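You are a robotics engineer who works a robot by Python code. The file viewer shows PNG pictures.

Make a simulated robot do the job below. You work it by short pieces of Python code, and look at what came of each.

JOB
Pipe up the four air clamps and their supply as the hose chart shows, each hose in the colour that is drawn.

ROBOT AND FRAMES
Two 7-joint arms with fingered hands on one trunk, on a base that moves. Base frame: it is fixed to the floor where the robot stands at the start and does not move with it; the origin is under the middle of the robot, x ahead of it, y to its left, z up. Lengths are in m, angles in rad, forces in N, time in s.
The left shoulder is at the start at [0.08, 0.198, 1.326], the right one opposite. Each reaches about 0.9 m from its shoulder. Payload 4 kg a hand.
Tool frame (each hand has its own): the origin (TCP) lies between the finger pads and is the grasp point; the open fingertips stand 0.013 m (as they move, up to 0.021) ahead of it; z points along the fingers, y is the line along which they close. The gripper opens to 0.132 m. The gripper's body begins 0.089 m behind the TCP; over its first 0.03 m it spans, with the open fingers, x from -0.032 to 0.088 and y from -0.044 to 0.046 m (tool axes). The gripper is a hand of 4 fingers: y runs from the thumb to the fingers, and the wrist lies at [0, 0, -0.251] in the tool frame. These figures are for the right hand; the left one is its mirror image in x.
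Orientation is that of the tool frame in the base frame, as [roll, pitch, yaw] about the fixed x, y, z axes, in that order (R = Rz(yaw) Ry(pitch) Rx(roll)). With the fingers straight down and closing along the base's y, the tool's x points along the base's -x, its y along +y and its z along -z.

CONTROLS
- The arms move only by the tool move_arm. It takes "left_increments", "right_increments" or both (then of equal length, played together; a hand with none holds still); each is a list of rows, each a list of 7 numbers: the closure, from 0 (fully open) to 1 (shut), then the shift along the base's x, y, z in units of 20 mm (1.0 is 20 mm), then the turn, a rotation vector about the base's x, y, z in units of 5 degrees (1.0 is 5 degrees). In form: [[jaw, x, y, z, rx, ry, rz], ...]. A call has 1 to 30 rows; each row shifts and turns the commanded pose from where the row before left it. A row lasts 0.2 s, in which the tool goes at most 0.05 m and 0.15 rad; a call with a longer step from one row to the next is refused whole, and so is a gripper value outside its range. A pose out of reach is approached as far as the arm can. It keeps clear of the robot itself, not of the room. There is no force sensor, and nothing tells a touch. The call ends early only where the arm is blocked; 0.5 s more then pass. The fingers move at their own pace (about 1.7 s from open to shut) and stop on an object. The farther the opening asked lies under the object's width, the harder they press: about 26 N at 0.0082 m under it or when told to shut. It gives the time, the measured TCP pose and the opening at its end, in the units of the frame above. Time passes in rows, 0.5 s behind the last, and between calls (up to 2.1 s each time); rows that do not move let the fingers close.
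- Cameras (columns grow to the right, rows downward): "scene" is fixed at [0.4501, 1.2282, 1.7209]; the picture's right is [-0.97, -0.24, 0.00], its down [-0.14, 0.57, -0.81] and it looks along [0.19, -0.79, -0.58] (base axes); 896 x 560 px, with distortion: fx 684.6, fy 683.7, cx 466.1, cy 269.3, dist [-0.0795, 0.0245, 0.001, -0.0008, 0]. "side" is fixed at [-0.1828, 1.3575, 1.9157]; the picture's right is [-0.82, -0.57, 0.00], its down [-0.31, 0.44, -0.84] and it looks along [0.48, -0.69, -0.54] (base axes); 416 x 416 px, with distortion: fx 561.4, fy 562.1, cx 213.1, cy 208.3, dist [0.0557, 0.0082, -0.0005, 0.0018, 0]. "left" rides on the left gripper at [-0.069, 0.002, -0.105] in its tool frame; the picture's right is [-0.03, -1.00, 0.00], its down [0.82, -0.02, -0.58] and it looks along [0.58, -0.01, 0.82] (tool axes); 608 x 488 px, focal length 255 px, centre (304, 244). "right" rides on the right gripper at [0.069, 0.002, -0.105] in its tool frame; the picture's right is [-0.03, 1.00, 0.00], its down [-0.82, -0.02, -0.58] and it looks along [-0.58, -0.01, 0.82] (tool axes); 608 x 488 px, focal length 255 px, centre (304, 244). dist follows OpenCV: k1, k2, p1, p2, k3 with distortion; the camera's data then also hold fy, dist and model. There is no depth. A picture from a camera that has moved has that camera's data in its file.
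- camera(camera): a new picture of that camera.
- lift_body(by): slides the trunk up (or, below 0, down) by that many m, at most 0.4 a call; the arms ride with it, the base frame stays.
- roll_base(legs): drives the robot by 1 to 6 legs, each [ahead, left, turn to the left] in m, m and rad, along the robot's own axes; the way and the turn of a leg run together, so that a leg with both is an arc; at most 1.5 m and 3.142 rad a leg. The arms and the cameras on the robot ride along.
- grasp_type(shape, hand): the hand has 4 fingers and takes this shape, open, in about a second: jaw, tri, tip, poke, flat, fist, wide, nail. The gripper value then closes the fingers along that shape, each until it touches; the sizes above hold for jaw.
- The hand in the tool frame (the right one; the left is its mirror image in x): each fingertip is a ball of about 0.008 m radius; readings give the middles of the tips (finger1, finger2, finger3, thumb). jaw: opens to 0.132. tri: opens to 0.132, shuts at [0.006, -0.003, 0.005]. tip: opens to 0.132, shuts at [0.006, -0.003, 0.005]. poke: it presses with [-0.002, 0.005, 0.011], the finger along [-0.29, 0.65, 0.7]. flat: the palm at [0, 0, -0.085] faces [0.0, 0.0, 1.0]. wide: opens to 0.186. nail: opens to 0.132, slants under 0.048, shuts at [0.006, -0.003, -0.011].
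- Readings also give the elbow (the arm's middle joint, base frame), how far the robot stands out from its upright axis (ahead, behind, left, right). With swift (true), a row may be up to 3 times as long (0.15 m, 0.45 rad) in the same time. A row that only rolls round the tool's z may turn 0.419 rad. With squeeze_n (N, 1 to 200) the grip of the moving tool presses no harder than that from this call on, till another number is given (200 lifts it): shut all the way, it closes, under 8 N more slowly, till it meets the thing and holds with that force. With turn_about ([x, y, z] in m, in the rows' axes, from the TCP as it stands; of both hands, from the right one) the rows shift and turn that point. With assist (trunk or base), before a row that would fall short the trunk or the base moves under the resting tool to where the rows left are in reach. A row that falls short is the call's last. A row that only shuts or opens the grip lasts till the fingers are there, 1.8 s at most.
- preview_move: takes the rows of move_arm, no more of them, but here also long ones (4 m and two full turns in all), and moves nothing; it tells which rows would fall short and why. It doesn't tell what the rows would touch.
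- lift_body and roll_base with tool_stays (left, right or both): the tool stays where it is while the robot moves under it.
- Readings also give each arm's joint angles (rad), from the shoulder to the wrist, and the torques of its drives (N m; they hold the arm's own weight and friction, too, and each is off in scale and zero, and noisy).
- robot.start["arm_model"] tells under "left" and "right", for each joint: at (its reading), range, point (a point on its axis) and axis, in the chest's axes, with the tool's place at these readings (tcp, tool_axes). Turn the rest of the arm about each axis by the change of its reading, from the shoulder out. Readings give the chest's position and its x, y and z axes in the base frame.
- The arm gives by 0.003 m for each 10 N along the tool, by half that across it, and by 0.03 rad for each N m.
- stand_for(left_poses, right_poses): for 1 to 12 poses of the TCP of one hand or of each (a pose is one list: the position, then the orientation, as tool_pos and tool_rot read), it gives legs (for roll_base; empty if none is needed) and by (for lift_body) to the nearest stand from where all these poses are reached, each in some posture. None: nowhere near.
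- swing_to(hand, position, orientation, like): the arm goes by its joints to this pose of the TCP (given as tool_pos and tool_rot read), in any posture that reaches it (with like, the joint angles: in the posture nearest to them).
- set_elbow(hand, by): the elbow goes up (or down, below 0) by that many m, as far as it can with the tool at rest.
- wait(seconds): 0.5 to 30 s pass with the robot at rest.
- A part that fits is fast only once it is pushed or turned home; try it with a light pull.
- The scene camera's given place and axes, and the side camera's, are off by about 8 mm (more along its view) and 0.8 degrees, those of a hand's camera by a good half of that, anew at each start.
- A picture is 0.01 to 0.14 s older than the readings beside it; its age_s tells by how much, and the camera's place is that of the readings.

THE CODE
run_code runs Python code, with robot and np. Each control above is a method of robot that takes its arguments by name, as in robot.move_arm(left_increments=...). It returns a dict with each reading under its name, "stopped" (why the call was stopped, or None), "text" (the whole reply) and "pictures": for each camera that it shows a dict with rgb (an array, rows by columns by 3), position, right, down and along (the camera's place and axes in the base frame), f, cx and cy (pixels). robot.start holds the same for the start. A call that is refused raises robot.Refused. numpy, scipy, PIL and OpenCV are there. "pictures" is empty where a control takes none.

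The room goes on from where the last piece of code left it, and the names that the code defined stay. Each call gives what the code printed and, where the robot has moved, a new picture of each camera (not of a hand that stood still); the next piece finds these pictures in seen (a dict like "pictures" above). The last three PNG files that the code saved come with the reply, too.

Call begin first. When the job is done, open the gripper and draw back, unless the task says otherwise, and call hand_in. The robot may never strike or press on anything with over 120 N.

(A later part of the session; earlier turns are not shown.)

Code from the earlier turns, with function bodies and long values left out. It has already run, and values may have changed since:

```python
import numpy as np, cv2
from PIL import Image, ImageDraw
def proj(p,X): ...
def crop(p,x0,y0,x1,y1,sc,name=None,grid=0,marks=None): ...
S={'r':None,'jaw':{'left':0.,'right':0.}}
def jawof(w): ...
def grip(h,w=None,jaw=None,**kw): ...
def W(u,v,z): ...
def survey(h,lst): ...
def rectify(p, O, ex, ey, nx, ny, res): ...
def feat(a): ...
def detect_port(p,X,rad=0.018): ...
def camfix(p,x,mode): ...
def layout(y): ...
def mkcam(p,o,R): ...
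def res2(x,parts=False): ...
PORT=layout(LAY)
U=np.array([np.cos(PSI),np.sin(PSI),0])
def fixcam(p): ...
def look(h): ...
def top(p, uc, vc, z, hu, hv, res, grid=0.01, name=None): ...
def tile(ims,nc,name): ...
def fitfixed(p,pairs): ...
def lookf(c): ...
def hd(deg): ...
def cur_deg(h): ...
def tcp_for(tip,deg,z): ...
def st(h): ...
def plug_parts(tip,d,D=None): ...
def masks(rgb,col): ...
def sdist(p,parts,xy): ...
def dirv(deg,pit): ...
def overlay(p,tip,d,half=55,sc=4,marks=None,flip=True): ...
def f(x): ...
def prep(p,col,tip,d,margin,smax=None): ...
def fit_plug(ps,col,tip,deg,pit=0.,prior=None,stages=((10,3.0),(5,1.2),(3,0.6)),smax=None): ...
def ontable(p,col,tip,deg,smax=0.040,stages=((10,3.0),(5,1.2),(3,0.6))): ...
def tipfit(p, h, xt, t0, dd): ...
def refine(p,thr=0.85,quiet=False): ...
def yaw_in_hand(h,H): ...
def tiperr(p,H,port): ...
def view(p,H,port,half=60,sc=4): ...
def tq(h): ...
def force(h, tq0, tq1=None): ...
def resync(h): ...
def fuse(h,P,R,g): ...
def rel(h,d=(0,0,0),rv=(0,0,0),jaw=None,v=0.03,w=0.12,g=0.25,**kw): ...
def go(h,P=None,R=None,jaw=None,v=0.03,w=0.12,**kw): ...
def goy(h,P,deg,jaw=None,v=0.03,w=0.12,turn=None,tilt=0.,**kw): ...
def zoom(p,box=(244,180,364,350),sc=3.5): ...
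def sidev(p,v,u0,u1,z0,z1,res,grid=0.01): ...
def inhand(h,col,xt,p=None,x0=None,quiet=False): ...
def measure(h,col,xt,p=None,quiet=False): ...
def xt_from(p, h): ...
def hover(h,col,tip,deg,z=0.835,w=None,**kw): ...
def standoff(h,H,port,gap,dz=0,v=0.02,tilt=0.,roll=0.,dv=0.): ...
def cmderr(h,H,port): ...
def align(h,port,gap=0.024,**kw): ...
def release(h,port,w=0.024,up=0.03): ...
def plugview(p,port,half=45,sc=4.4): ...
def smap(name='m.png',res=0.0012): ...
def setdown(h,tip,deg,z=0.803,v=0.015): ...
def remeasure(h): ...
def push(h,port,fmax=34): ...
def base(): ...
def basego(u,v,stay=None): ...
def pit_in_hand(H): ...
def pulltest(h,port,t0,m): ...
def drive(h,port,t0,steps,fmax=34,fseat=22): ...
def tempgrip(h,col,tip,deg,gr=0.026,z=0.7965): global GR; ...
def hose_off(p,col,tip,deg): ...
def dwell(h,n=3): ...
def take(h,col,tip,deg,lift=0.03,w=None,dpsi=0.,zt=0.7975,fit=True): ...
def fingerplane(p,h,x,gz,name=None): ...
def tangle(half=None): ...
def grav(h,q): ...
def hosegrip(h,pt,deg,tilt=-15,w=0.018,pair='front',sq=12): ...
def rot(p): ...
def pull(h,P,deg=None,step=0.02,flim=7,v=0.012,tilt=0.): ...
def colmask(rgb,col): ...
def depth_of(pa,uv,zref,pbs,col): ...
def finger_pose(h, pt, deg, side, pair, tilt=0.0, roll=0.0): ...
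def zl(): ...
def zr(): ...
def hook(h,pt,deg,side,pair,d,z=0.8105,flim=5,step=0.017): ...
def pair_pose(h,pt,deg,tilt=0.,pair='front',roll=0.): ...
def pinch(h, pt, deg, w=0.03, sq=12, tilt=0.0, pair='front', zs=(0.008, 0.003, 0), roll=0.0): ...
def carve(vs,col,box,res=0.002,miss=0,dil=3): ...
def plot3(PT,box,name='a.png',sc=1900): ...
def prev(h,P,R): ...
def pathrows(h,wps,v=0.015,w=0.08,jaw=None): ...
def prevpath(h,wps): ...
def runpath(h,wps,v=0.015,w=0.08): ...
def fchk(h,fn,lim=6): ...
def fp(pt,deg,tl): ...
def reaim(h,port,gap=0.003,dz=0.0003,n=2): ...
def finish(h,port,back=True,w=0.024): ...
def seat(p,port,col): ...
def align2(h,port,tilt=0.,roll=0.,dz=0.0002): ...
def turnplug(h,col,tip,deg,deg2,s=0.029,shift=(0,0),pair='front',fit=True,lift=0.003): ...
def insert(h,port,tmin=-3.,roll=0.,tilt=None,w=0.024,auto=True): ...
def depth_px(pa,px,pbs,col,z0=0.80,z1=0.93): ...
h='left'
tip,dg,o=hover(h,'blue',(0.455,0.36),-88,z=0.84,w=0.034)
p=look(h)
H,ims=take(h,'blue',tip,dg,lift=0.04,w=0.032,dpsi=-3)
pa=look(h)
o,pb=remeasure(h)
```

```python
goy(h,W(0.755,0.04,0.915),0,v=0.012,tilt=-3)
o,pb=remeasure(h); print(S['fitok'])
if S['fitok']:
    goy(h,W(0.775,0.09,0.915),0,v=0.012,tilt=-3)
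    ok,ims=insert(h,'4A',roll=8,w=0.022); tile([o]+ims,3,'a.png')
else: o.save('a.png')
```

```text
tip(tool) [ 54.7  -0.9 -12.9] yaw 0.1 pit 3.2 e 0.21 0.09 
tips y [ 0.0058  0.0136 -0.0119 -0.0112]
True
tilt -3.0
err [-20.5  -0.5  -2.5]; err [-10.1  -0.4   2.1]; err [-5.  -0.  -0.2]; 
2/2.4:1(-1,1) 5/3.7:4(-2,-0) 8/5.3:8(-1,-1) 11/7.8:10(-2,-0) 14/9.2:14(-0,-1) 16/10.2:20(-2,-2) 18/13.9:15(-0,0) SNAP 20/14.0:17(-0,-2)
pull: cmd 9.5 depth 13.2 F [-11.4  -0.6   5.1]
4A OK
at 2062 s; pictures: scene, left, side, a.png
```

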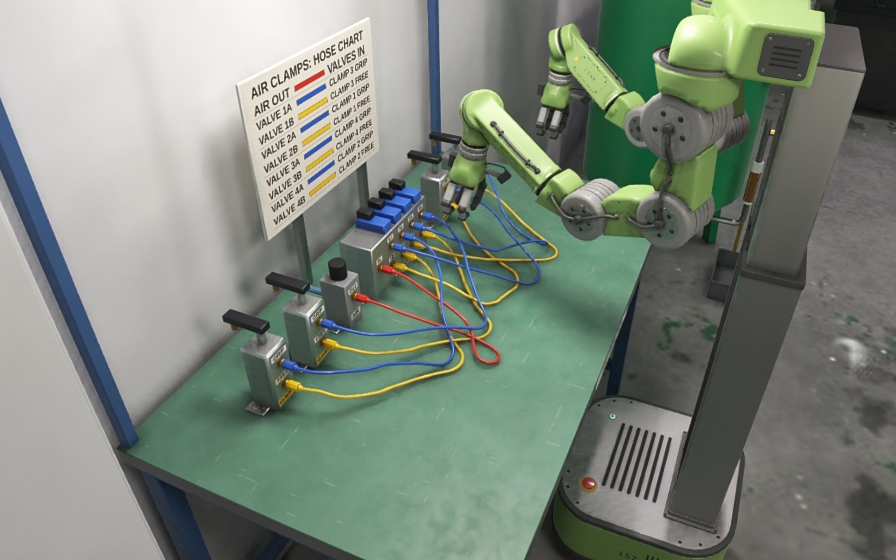

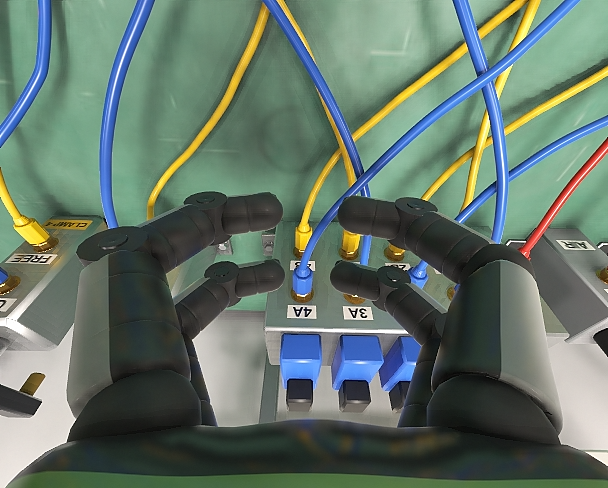

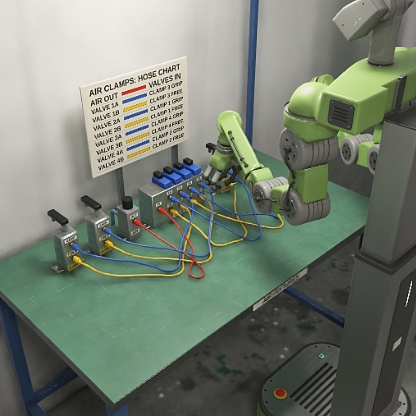

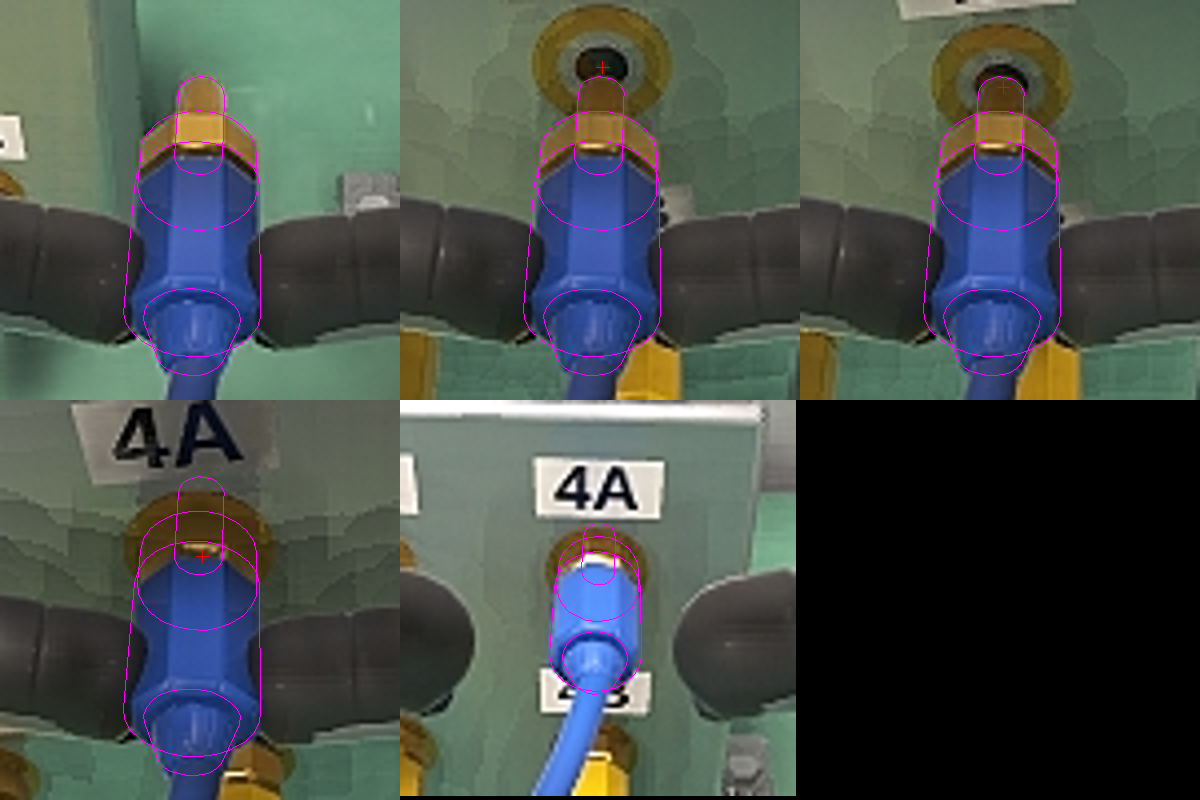

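```python
print(list(PORT.keys()))
COL={k:('red' if k in('IN','OUT') else 'blue' if k[-1] in 'AG' else 'yellow') for k in PORT}
SV={}
def sidecheck(vv,ports,deg=-50,u=0.755,z=0.945):
    goy(h,W(u,vv,z),deg,v=0.02,tilt=5); dwell(h,2); p=look(h); out=[]
    if S['short']: print('short at',vv)
    for k in ports:
        q=proj(p,(PORT[k]-U*0.012)[None])[0]; x,y=int(q[0]),int(q[1])
        im=Image.fromarray(p['rgb']).crop((x-36,y-36,x+36,y+36)).resize((360,360),Image.BICUBIC).rotate(180); ImageDraw.Draw(im).text((4,4),k,fill=(255,0,255)); out.append(im)
        try: print(k,seat(p,k,COL[k]),end='; ')
        except Exception as e: print(k,'err',e)
    SV[vv]=p; print(); return out
grip(h,0.01)
ims=sidecheck(-0.075,['C4G','C4F'])+sidecheck(0.045,['C3G','C3F'])+sidecheck(0.185,['4A','4B'])+sidecheck(0.232,['3A','3B'])
tile(ims,4,'a.png')
```

```text
['C1G', 'C1F', 'C2G', 'C2F', 'C3G', 'C3F', 'C4G', 'C4F', 'OUT', 'IN', '1A', '1B', '2A', '2B', '3A', '3B', '4A', '4B']
Traceback (most recent call last):
  File "code219", line 14, in <module>
    ims=sidecheck(-0.075,['C4G','C4F'])+sidecheck(0.045,['C3G','C3F'])+sidecheck(0.185,['4A','4B'])+sidecheck(0.232,['3A','3B'])
        ~~~~~~~~~^^^^^^^^^^^^^^^^^^^^^^
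  File "code219", line 8, in sidecheck
    q=proj(p,(PORT[k]-U*0.012)[None])[0]; x,y=int(q[0]),int(q[1])
                                                  ~^^^
IndexError: invalid index to scalar variable.
at 2066 s; pictures: scene, left, side
```

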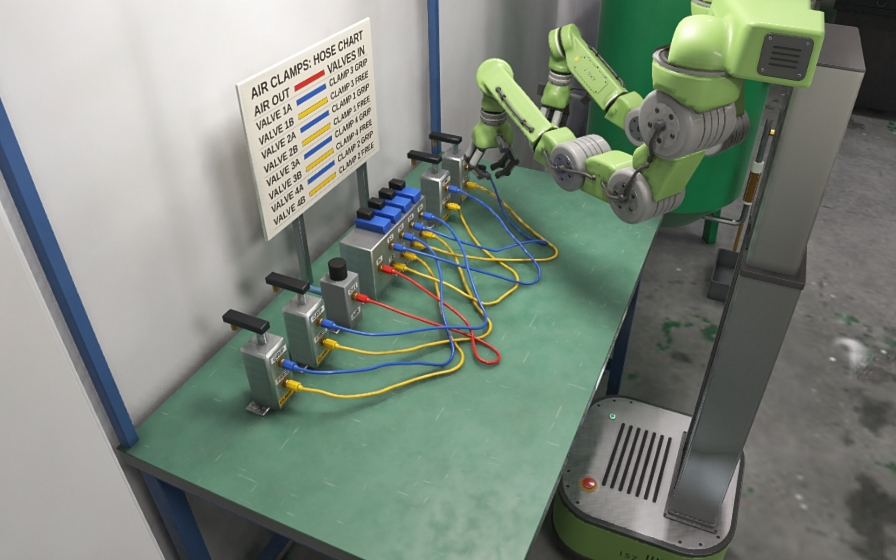

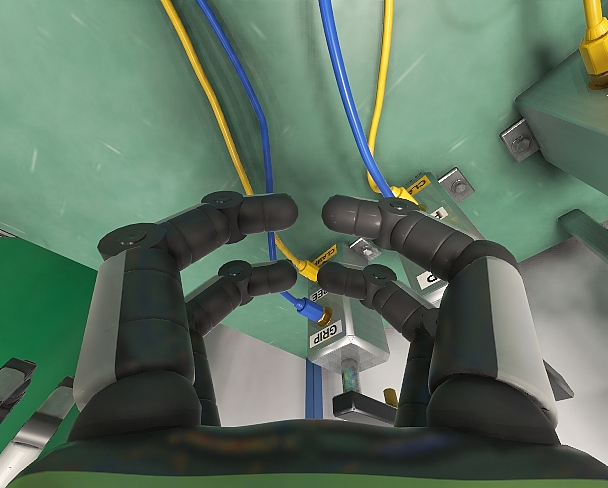

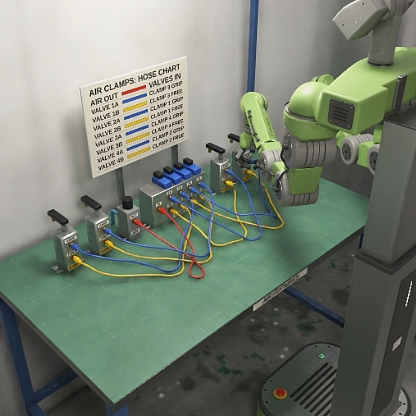

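```python
def sidecheck(vv,ports,deg=-90,u=0.77,z=0.96,tilt=30):
    goy(h,W(u,vv,z),deg,v=0.02,tilt=tilt); dwell(h,2); p=look(h); out=[]
    if S['short']: print('short at',vv)
    for k in ports:
        q=np.ravel(proj(p,(PORT[k]-U*0.012)[None])); x,y=int(q[0]),int(q[1])
        im=Image.fromarray(p['rgb']).crop((x-45,y-45,x+45,y+45)).resize((300,300),Image.BICUBIC).rotate(180); ImageDraw.Draw(im).text((4,4),k,fill=(255,0,255)); out.append(im)
        try: print(k,seat(p,k,COL[k]),end='; ')
        except Exception as e: print(k,'err',e)
    SV[vv]=p; print(); return out
print(prevpath(h,[((0.74,-0.03,0.965),-70,20),((0.77,-0.048,0.96),-90,30),((0.77,-0.168,0.96),-90,30)]))
goy(h,W(0.74,-0.03,0.965),-70,v=0.02,tilt=20)
ims=sidecheck(-0.048,['C3G','C3F']); tile(ims,2,'a.png'); st(h)
```

```text
every row is in reach
C3G (16.6, 0.4); C3F (16.3, 0.4); 
left uvz [ 0.7695 -0.0471  0.9589] deg -89.9 zax [-0.0016 -0.5004 -0.8658] w 0.0088 q [-0.323, 0.18, 0.934, 0.869, 2.862, 2.218, -0.309]
at 2070 s; pictures: scene, left, side, a.png
```

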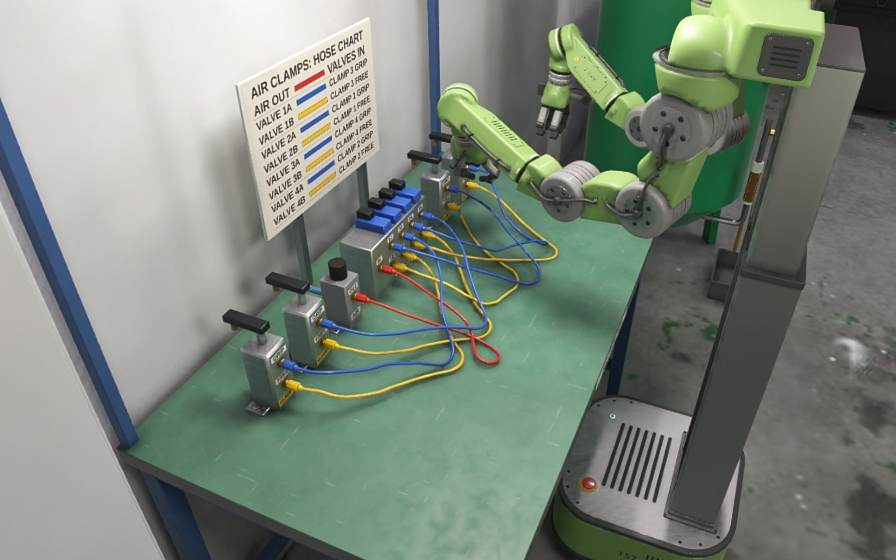

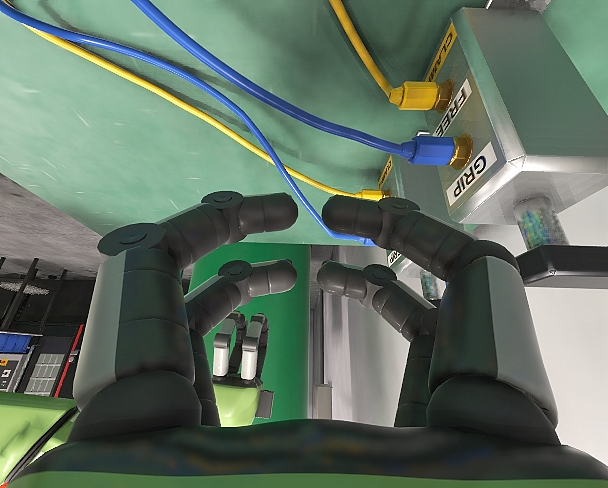

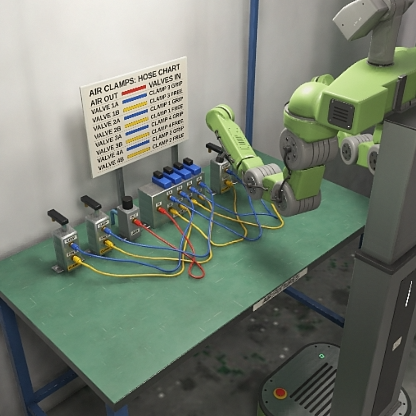

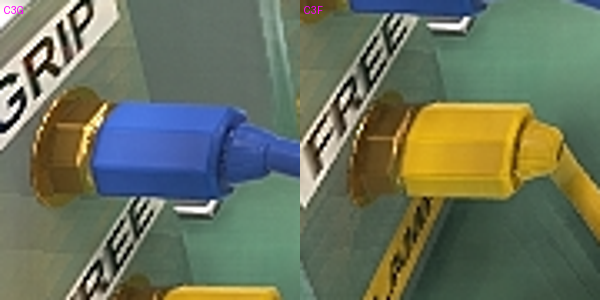

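```python
ims=sidecheck(-0.165,['C4G','C4F'],u=0.765)
for vv,ks in ((0.092,['4A','4B']),(0.139,['3A','3B']),(0.186,['2A','2B']),(0.233,['1A','1B'])):
    ims+=sidecheck(vv,ks,u=0.765)
    if S['short']: break
tile(ims,4,'a.png'); st(h)
```

```text
C4G (16.1, 0.42); C4F (16.1, 0.43); 
4A (16.7, 0.39); 4B (15.3, 0.35); 
3A (14.1, 0.43); 3B (12.7, 0.34); 
2A (15.9, 0.43); 2B (14.8, 0.38); 
1A (15.2, 0.4); 1B (13.8, 0.37); 
left uvz [0.7642 0.2318 0.9589] deg -90.1 zax [ 0.0051 -0.4995 -0.8663] w 0.0088 q [0.262, 0.063, 1.265, 0.648, 2.475, 2.801, -1.255]
at 2081 s; pictures: scene, left, side, a.png
```

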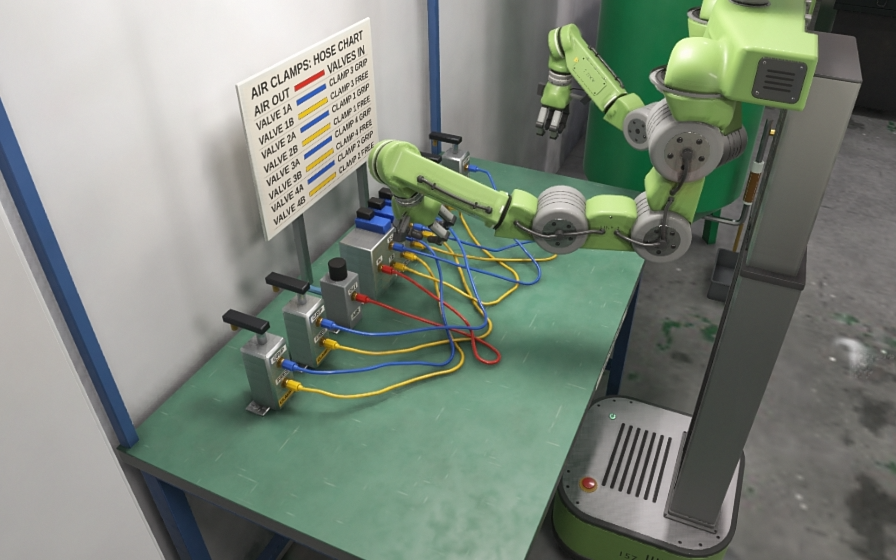

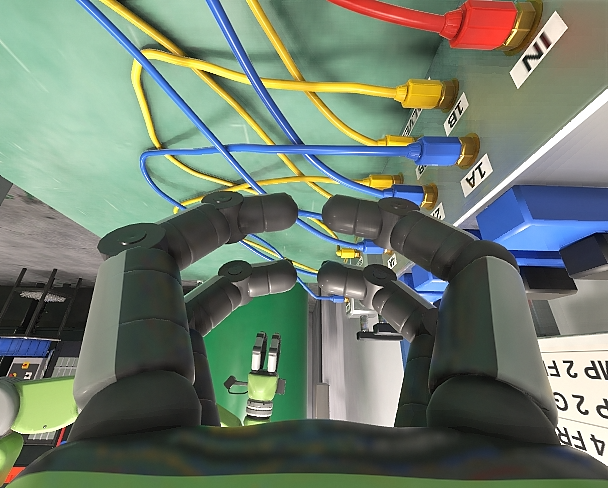

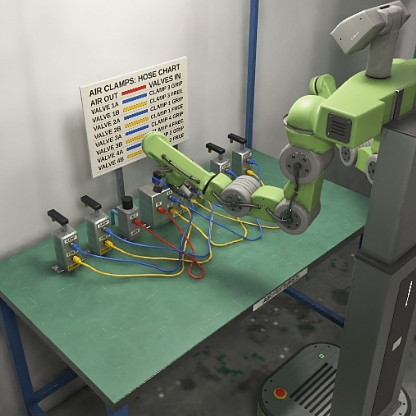

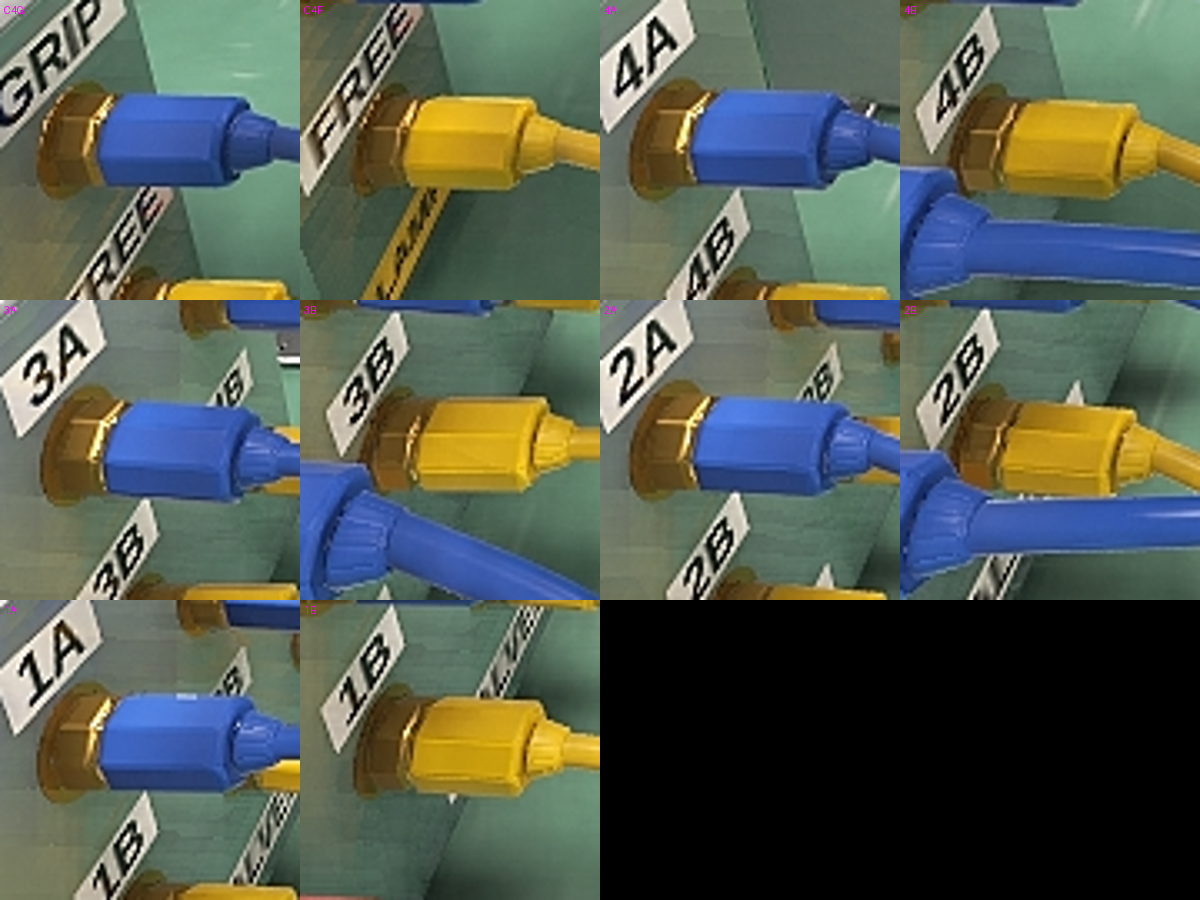

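```python
ims=sidecheck(0.28,['IN'],u=0.765)
goy(h,W(0.73,0.26,0.97),-90,v=0.02,tilt=30); basego(0.21,0.33); st(h)
for vv,ks in ((0.631,['C1G','C1F']),(0.511,['C2G','C2F']),(0.39,['OUT'])):
    ims+=sidecheck(vv,ks,u=0.76)
    if S['short']: break
tile(ims,3,'a.png'); st(h)
```

```text
IN (16.5, 0.4); 
base [0.211 0.328 0.013] chest z 1.2753
left uvz [0.7159 0.554  0.9714] deg -90.2 zax [-0.0031 -0.4995 -0.8663] w 0.0088 q [0.339, -0.098, 1.515, 0.506, 2.459, 2.801, -1.36]
C1G (15.1, 0.42); C1F (15.3, 0.42); 
C2G (15.4, 0.44); C2F (16.0, 0.43); 
OUT (15.5, 0.44); 
left uvz [0.7605 0.3918 0.9604] deg -90.1 zax [ 0.0006 -0.4995 -0.8663] w 0.0088 q [-0.03, 0.056, 1.143, 0.805, 2.719, 2.501, -0.742]
at 2095 s; pictures: scene, right, left, side, a.png
```

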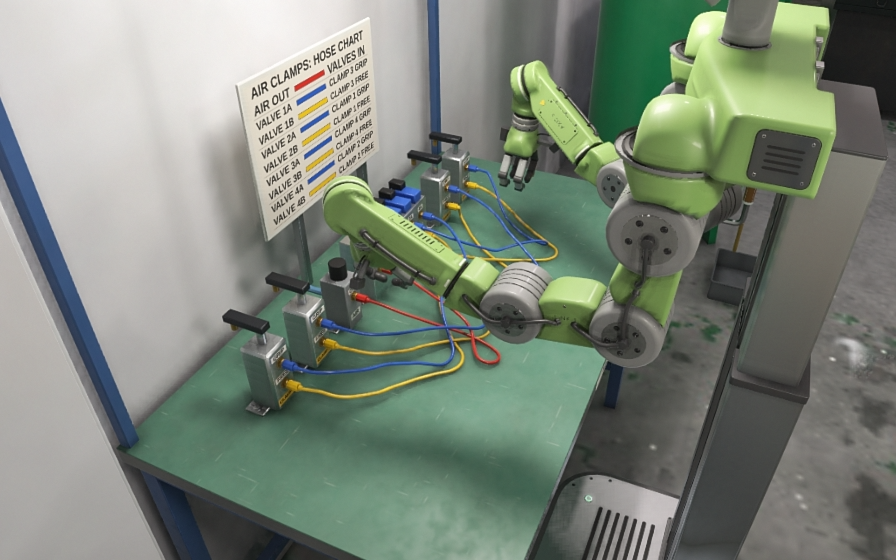

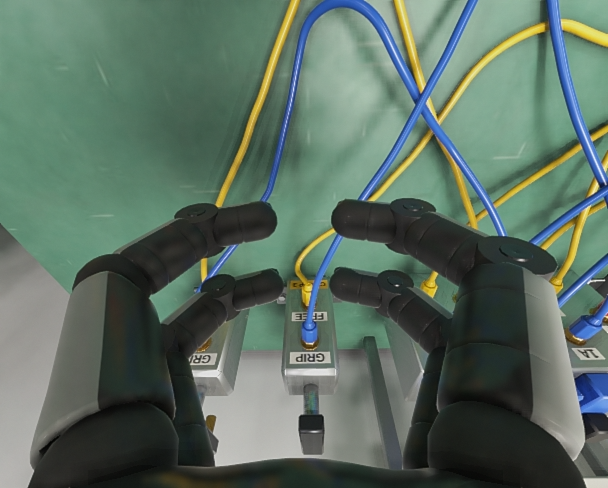

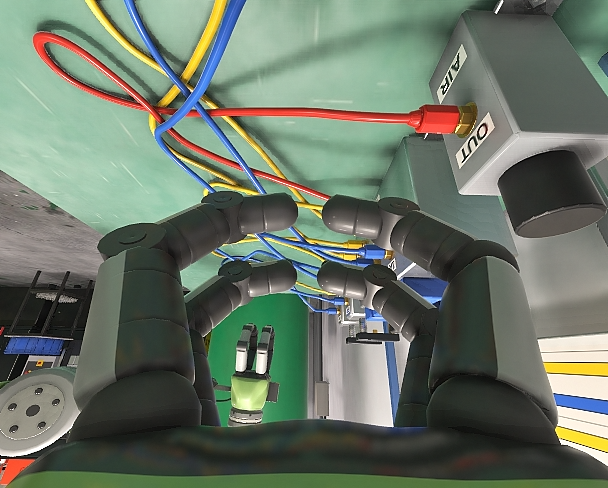

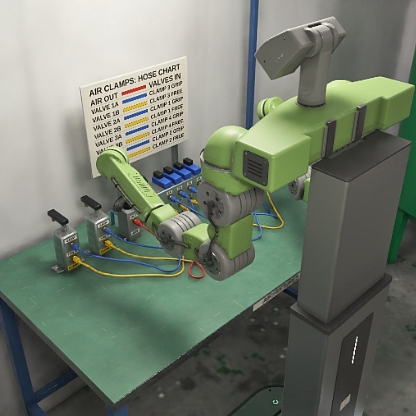

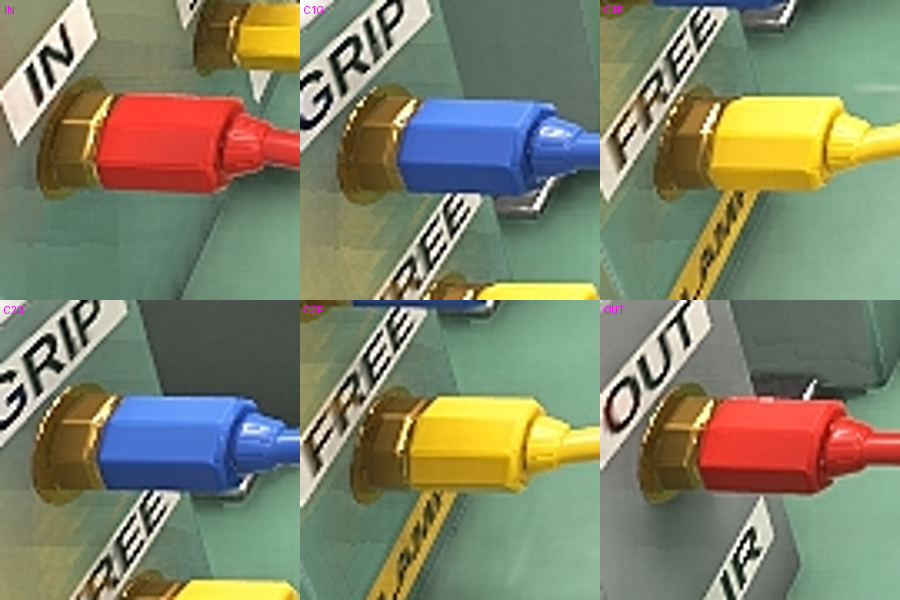

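```python
goy(h,W(0.71,0.50,0.97),-50,v=0.02,tilt=20); goy(h,W(0.70,0.62,0.97),0,v=0.025,tilt=15); print(S['short'])
basego(-0.20,0.28)
grip('left',jaw=0.0); grip('right',jaw=0.0); dwell(h,3)
st('left'); st('right'); smap(); s=lookf('scene')
crop(s,220,10,420,250,4,'a.png'); crop(s,210,120,590,430,3,'b.png')
```

```text
False
base [-0.2    0.283  0.002] chest z 1.2829
left uvz [0.2912 0.5752 0.97  ] deg -0.1 zax [ 0.2571 -0.001  -0.9664] w 0.131 q [0.26, -0.367, 1.3, 1.297, 2.15, 2.606, 0.274]
right uvz [ 0.2684 -0.0956  0.9529] deg 0.2 zax [ 0.0849 -0.0004 -0.9964] w 0.1319 q [0.468, -0.265, 1.414, 0.935, 2.047, 2.686, -0.01]
at 2107 s; pictures: scene, right, left, side, m.png, a.png, b.png
```

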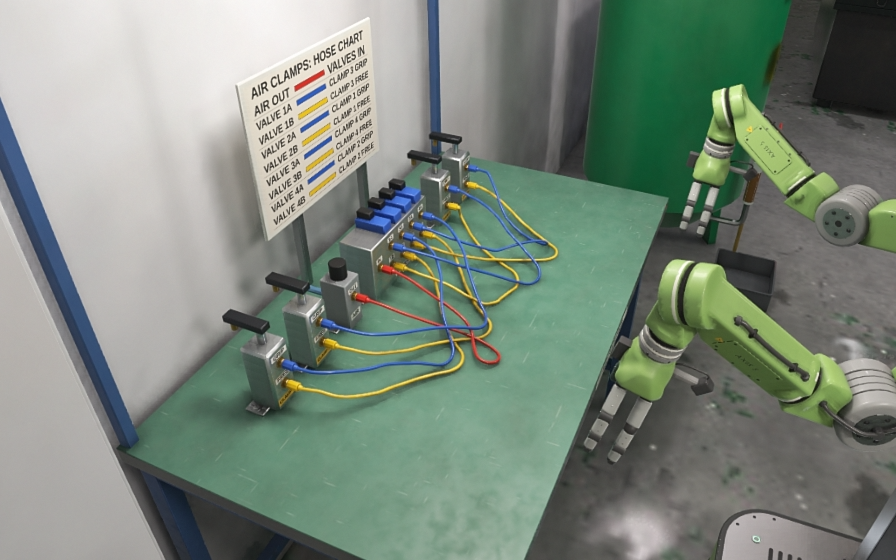

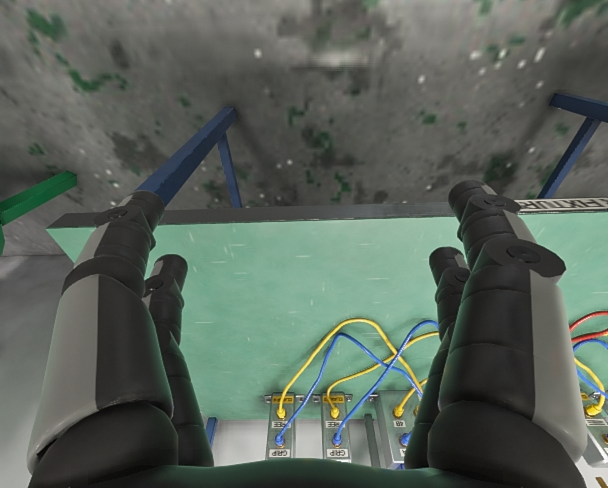

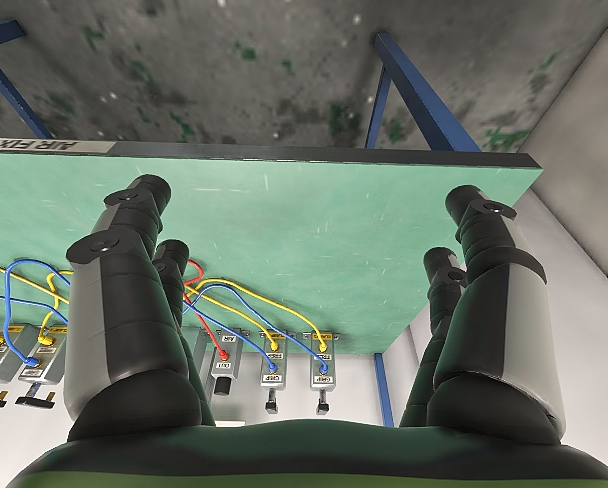

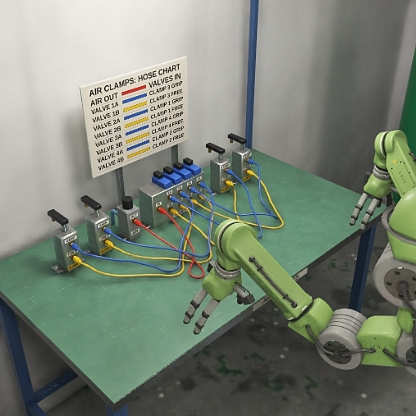

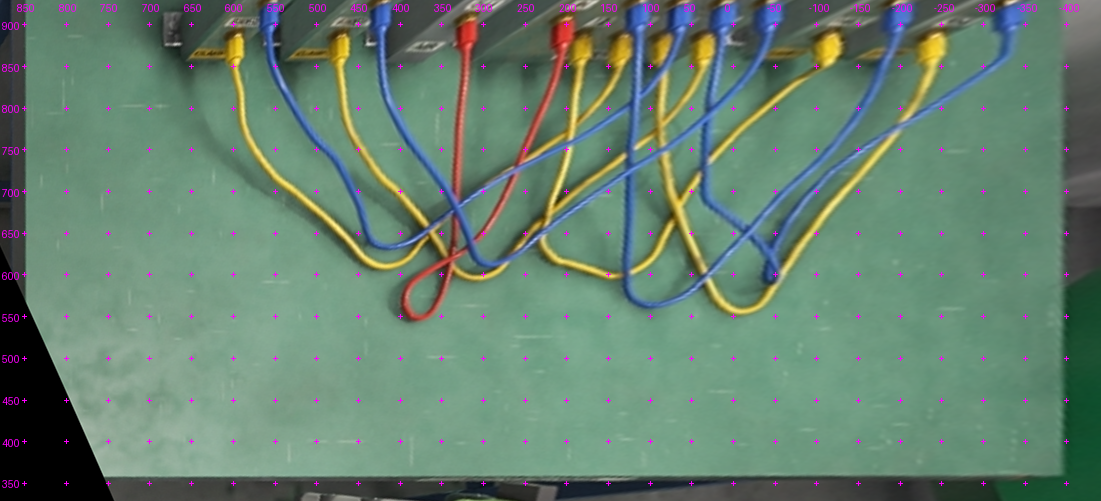

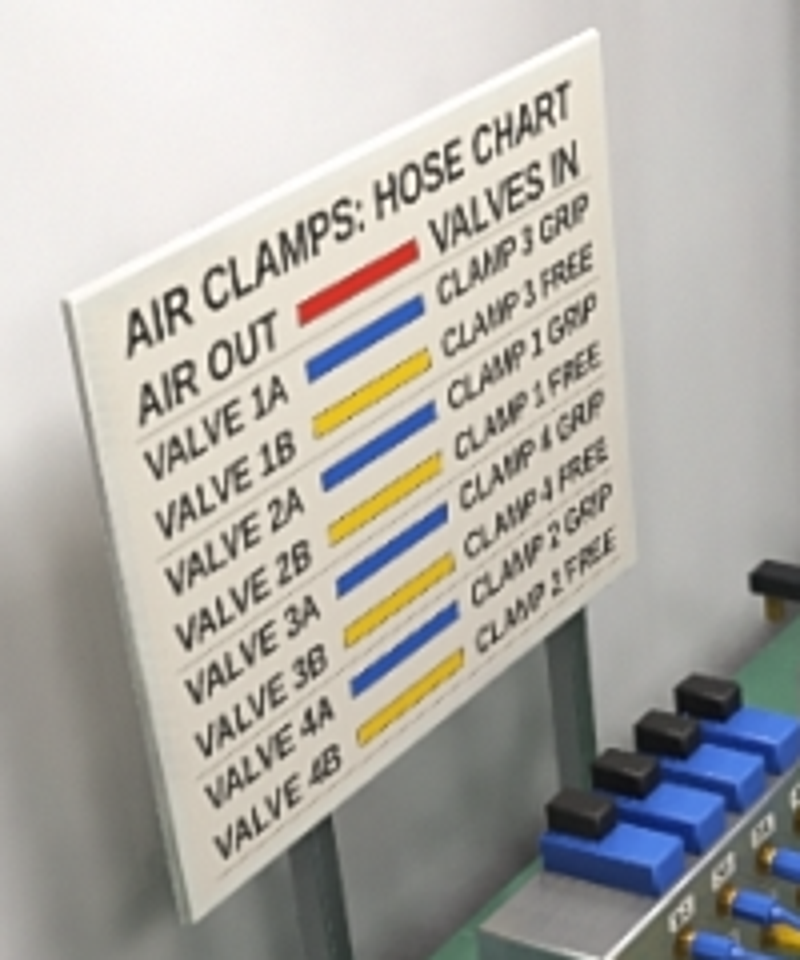

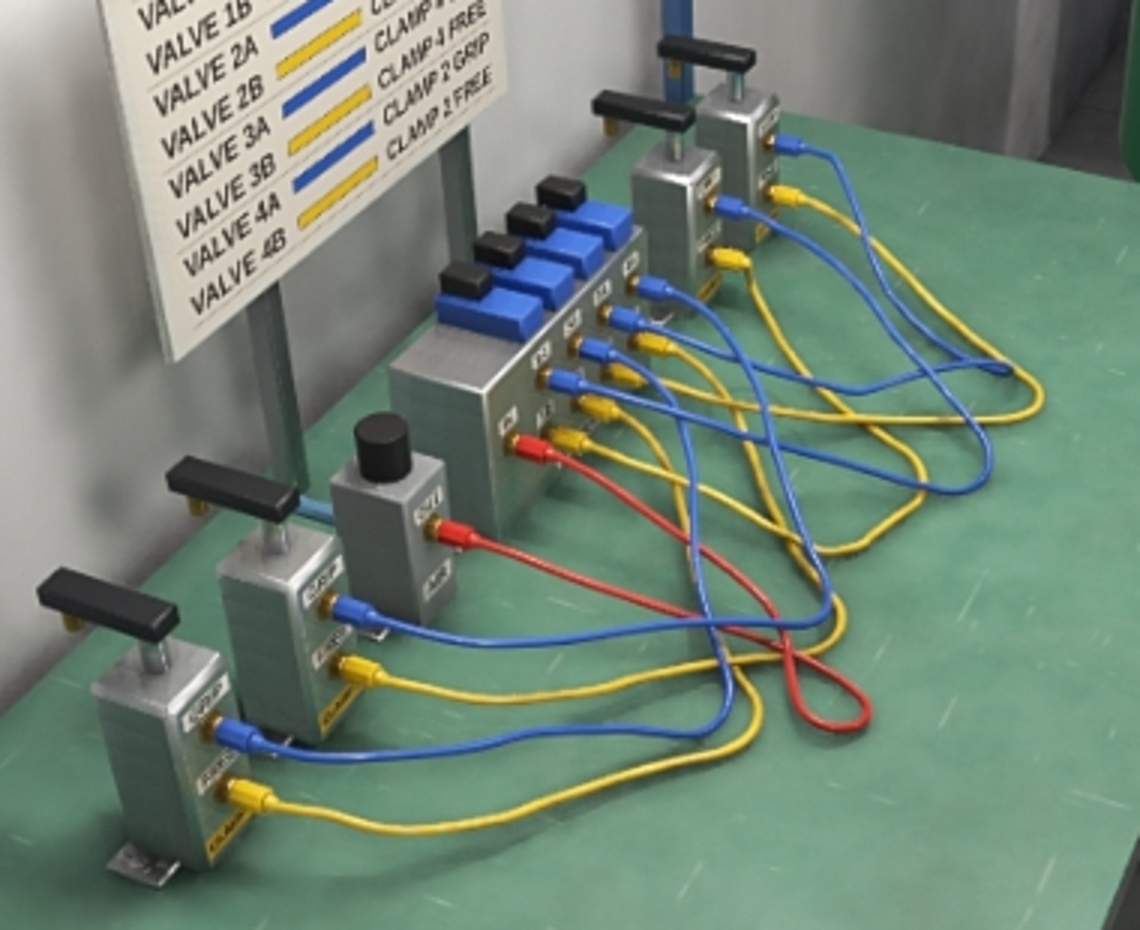

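Request:
hand_in()

```text
Handed in.
```

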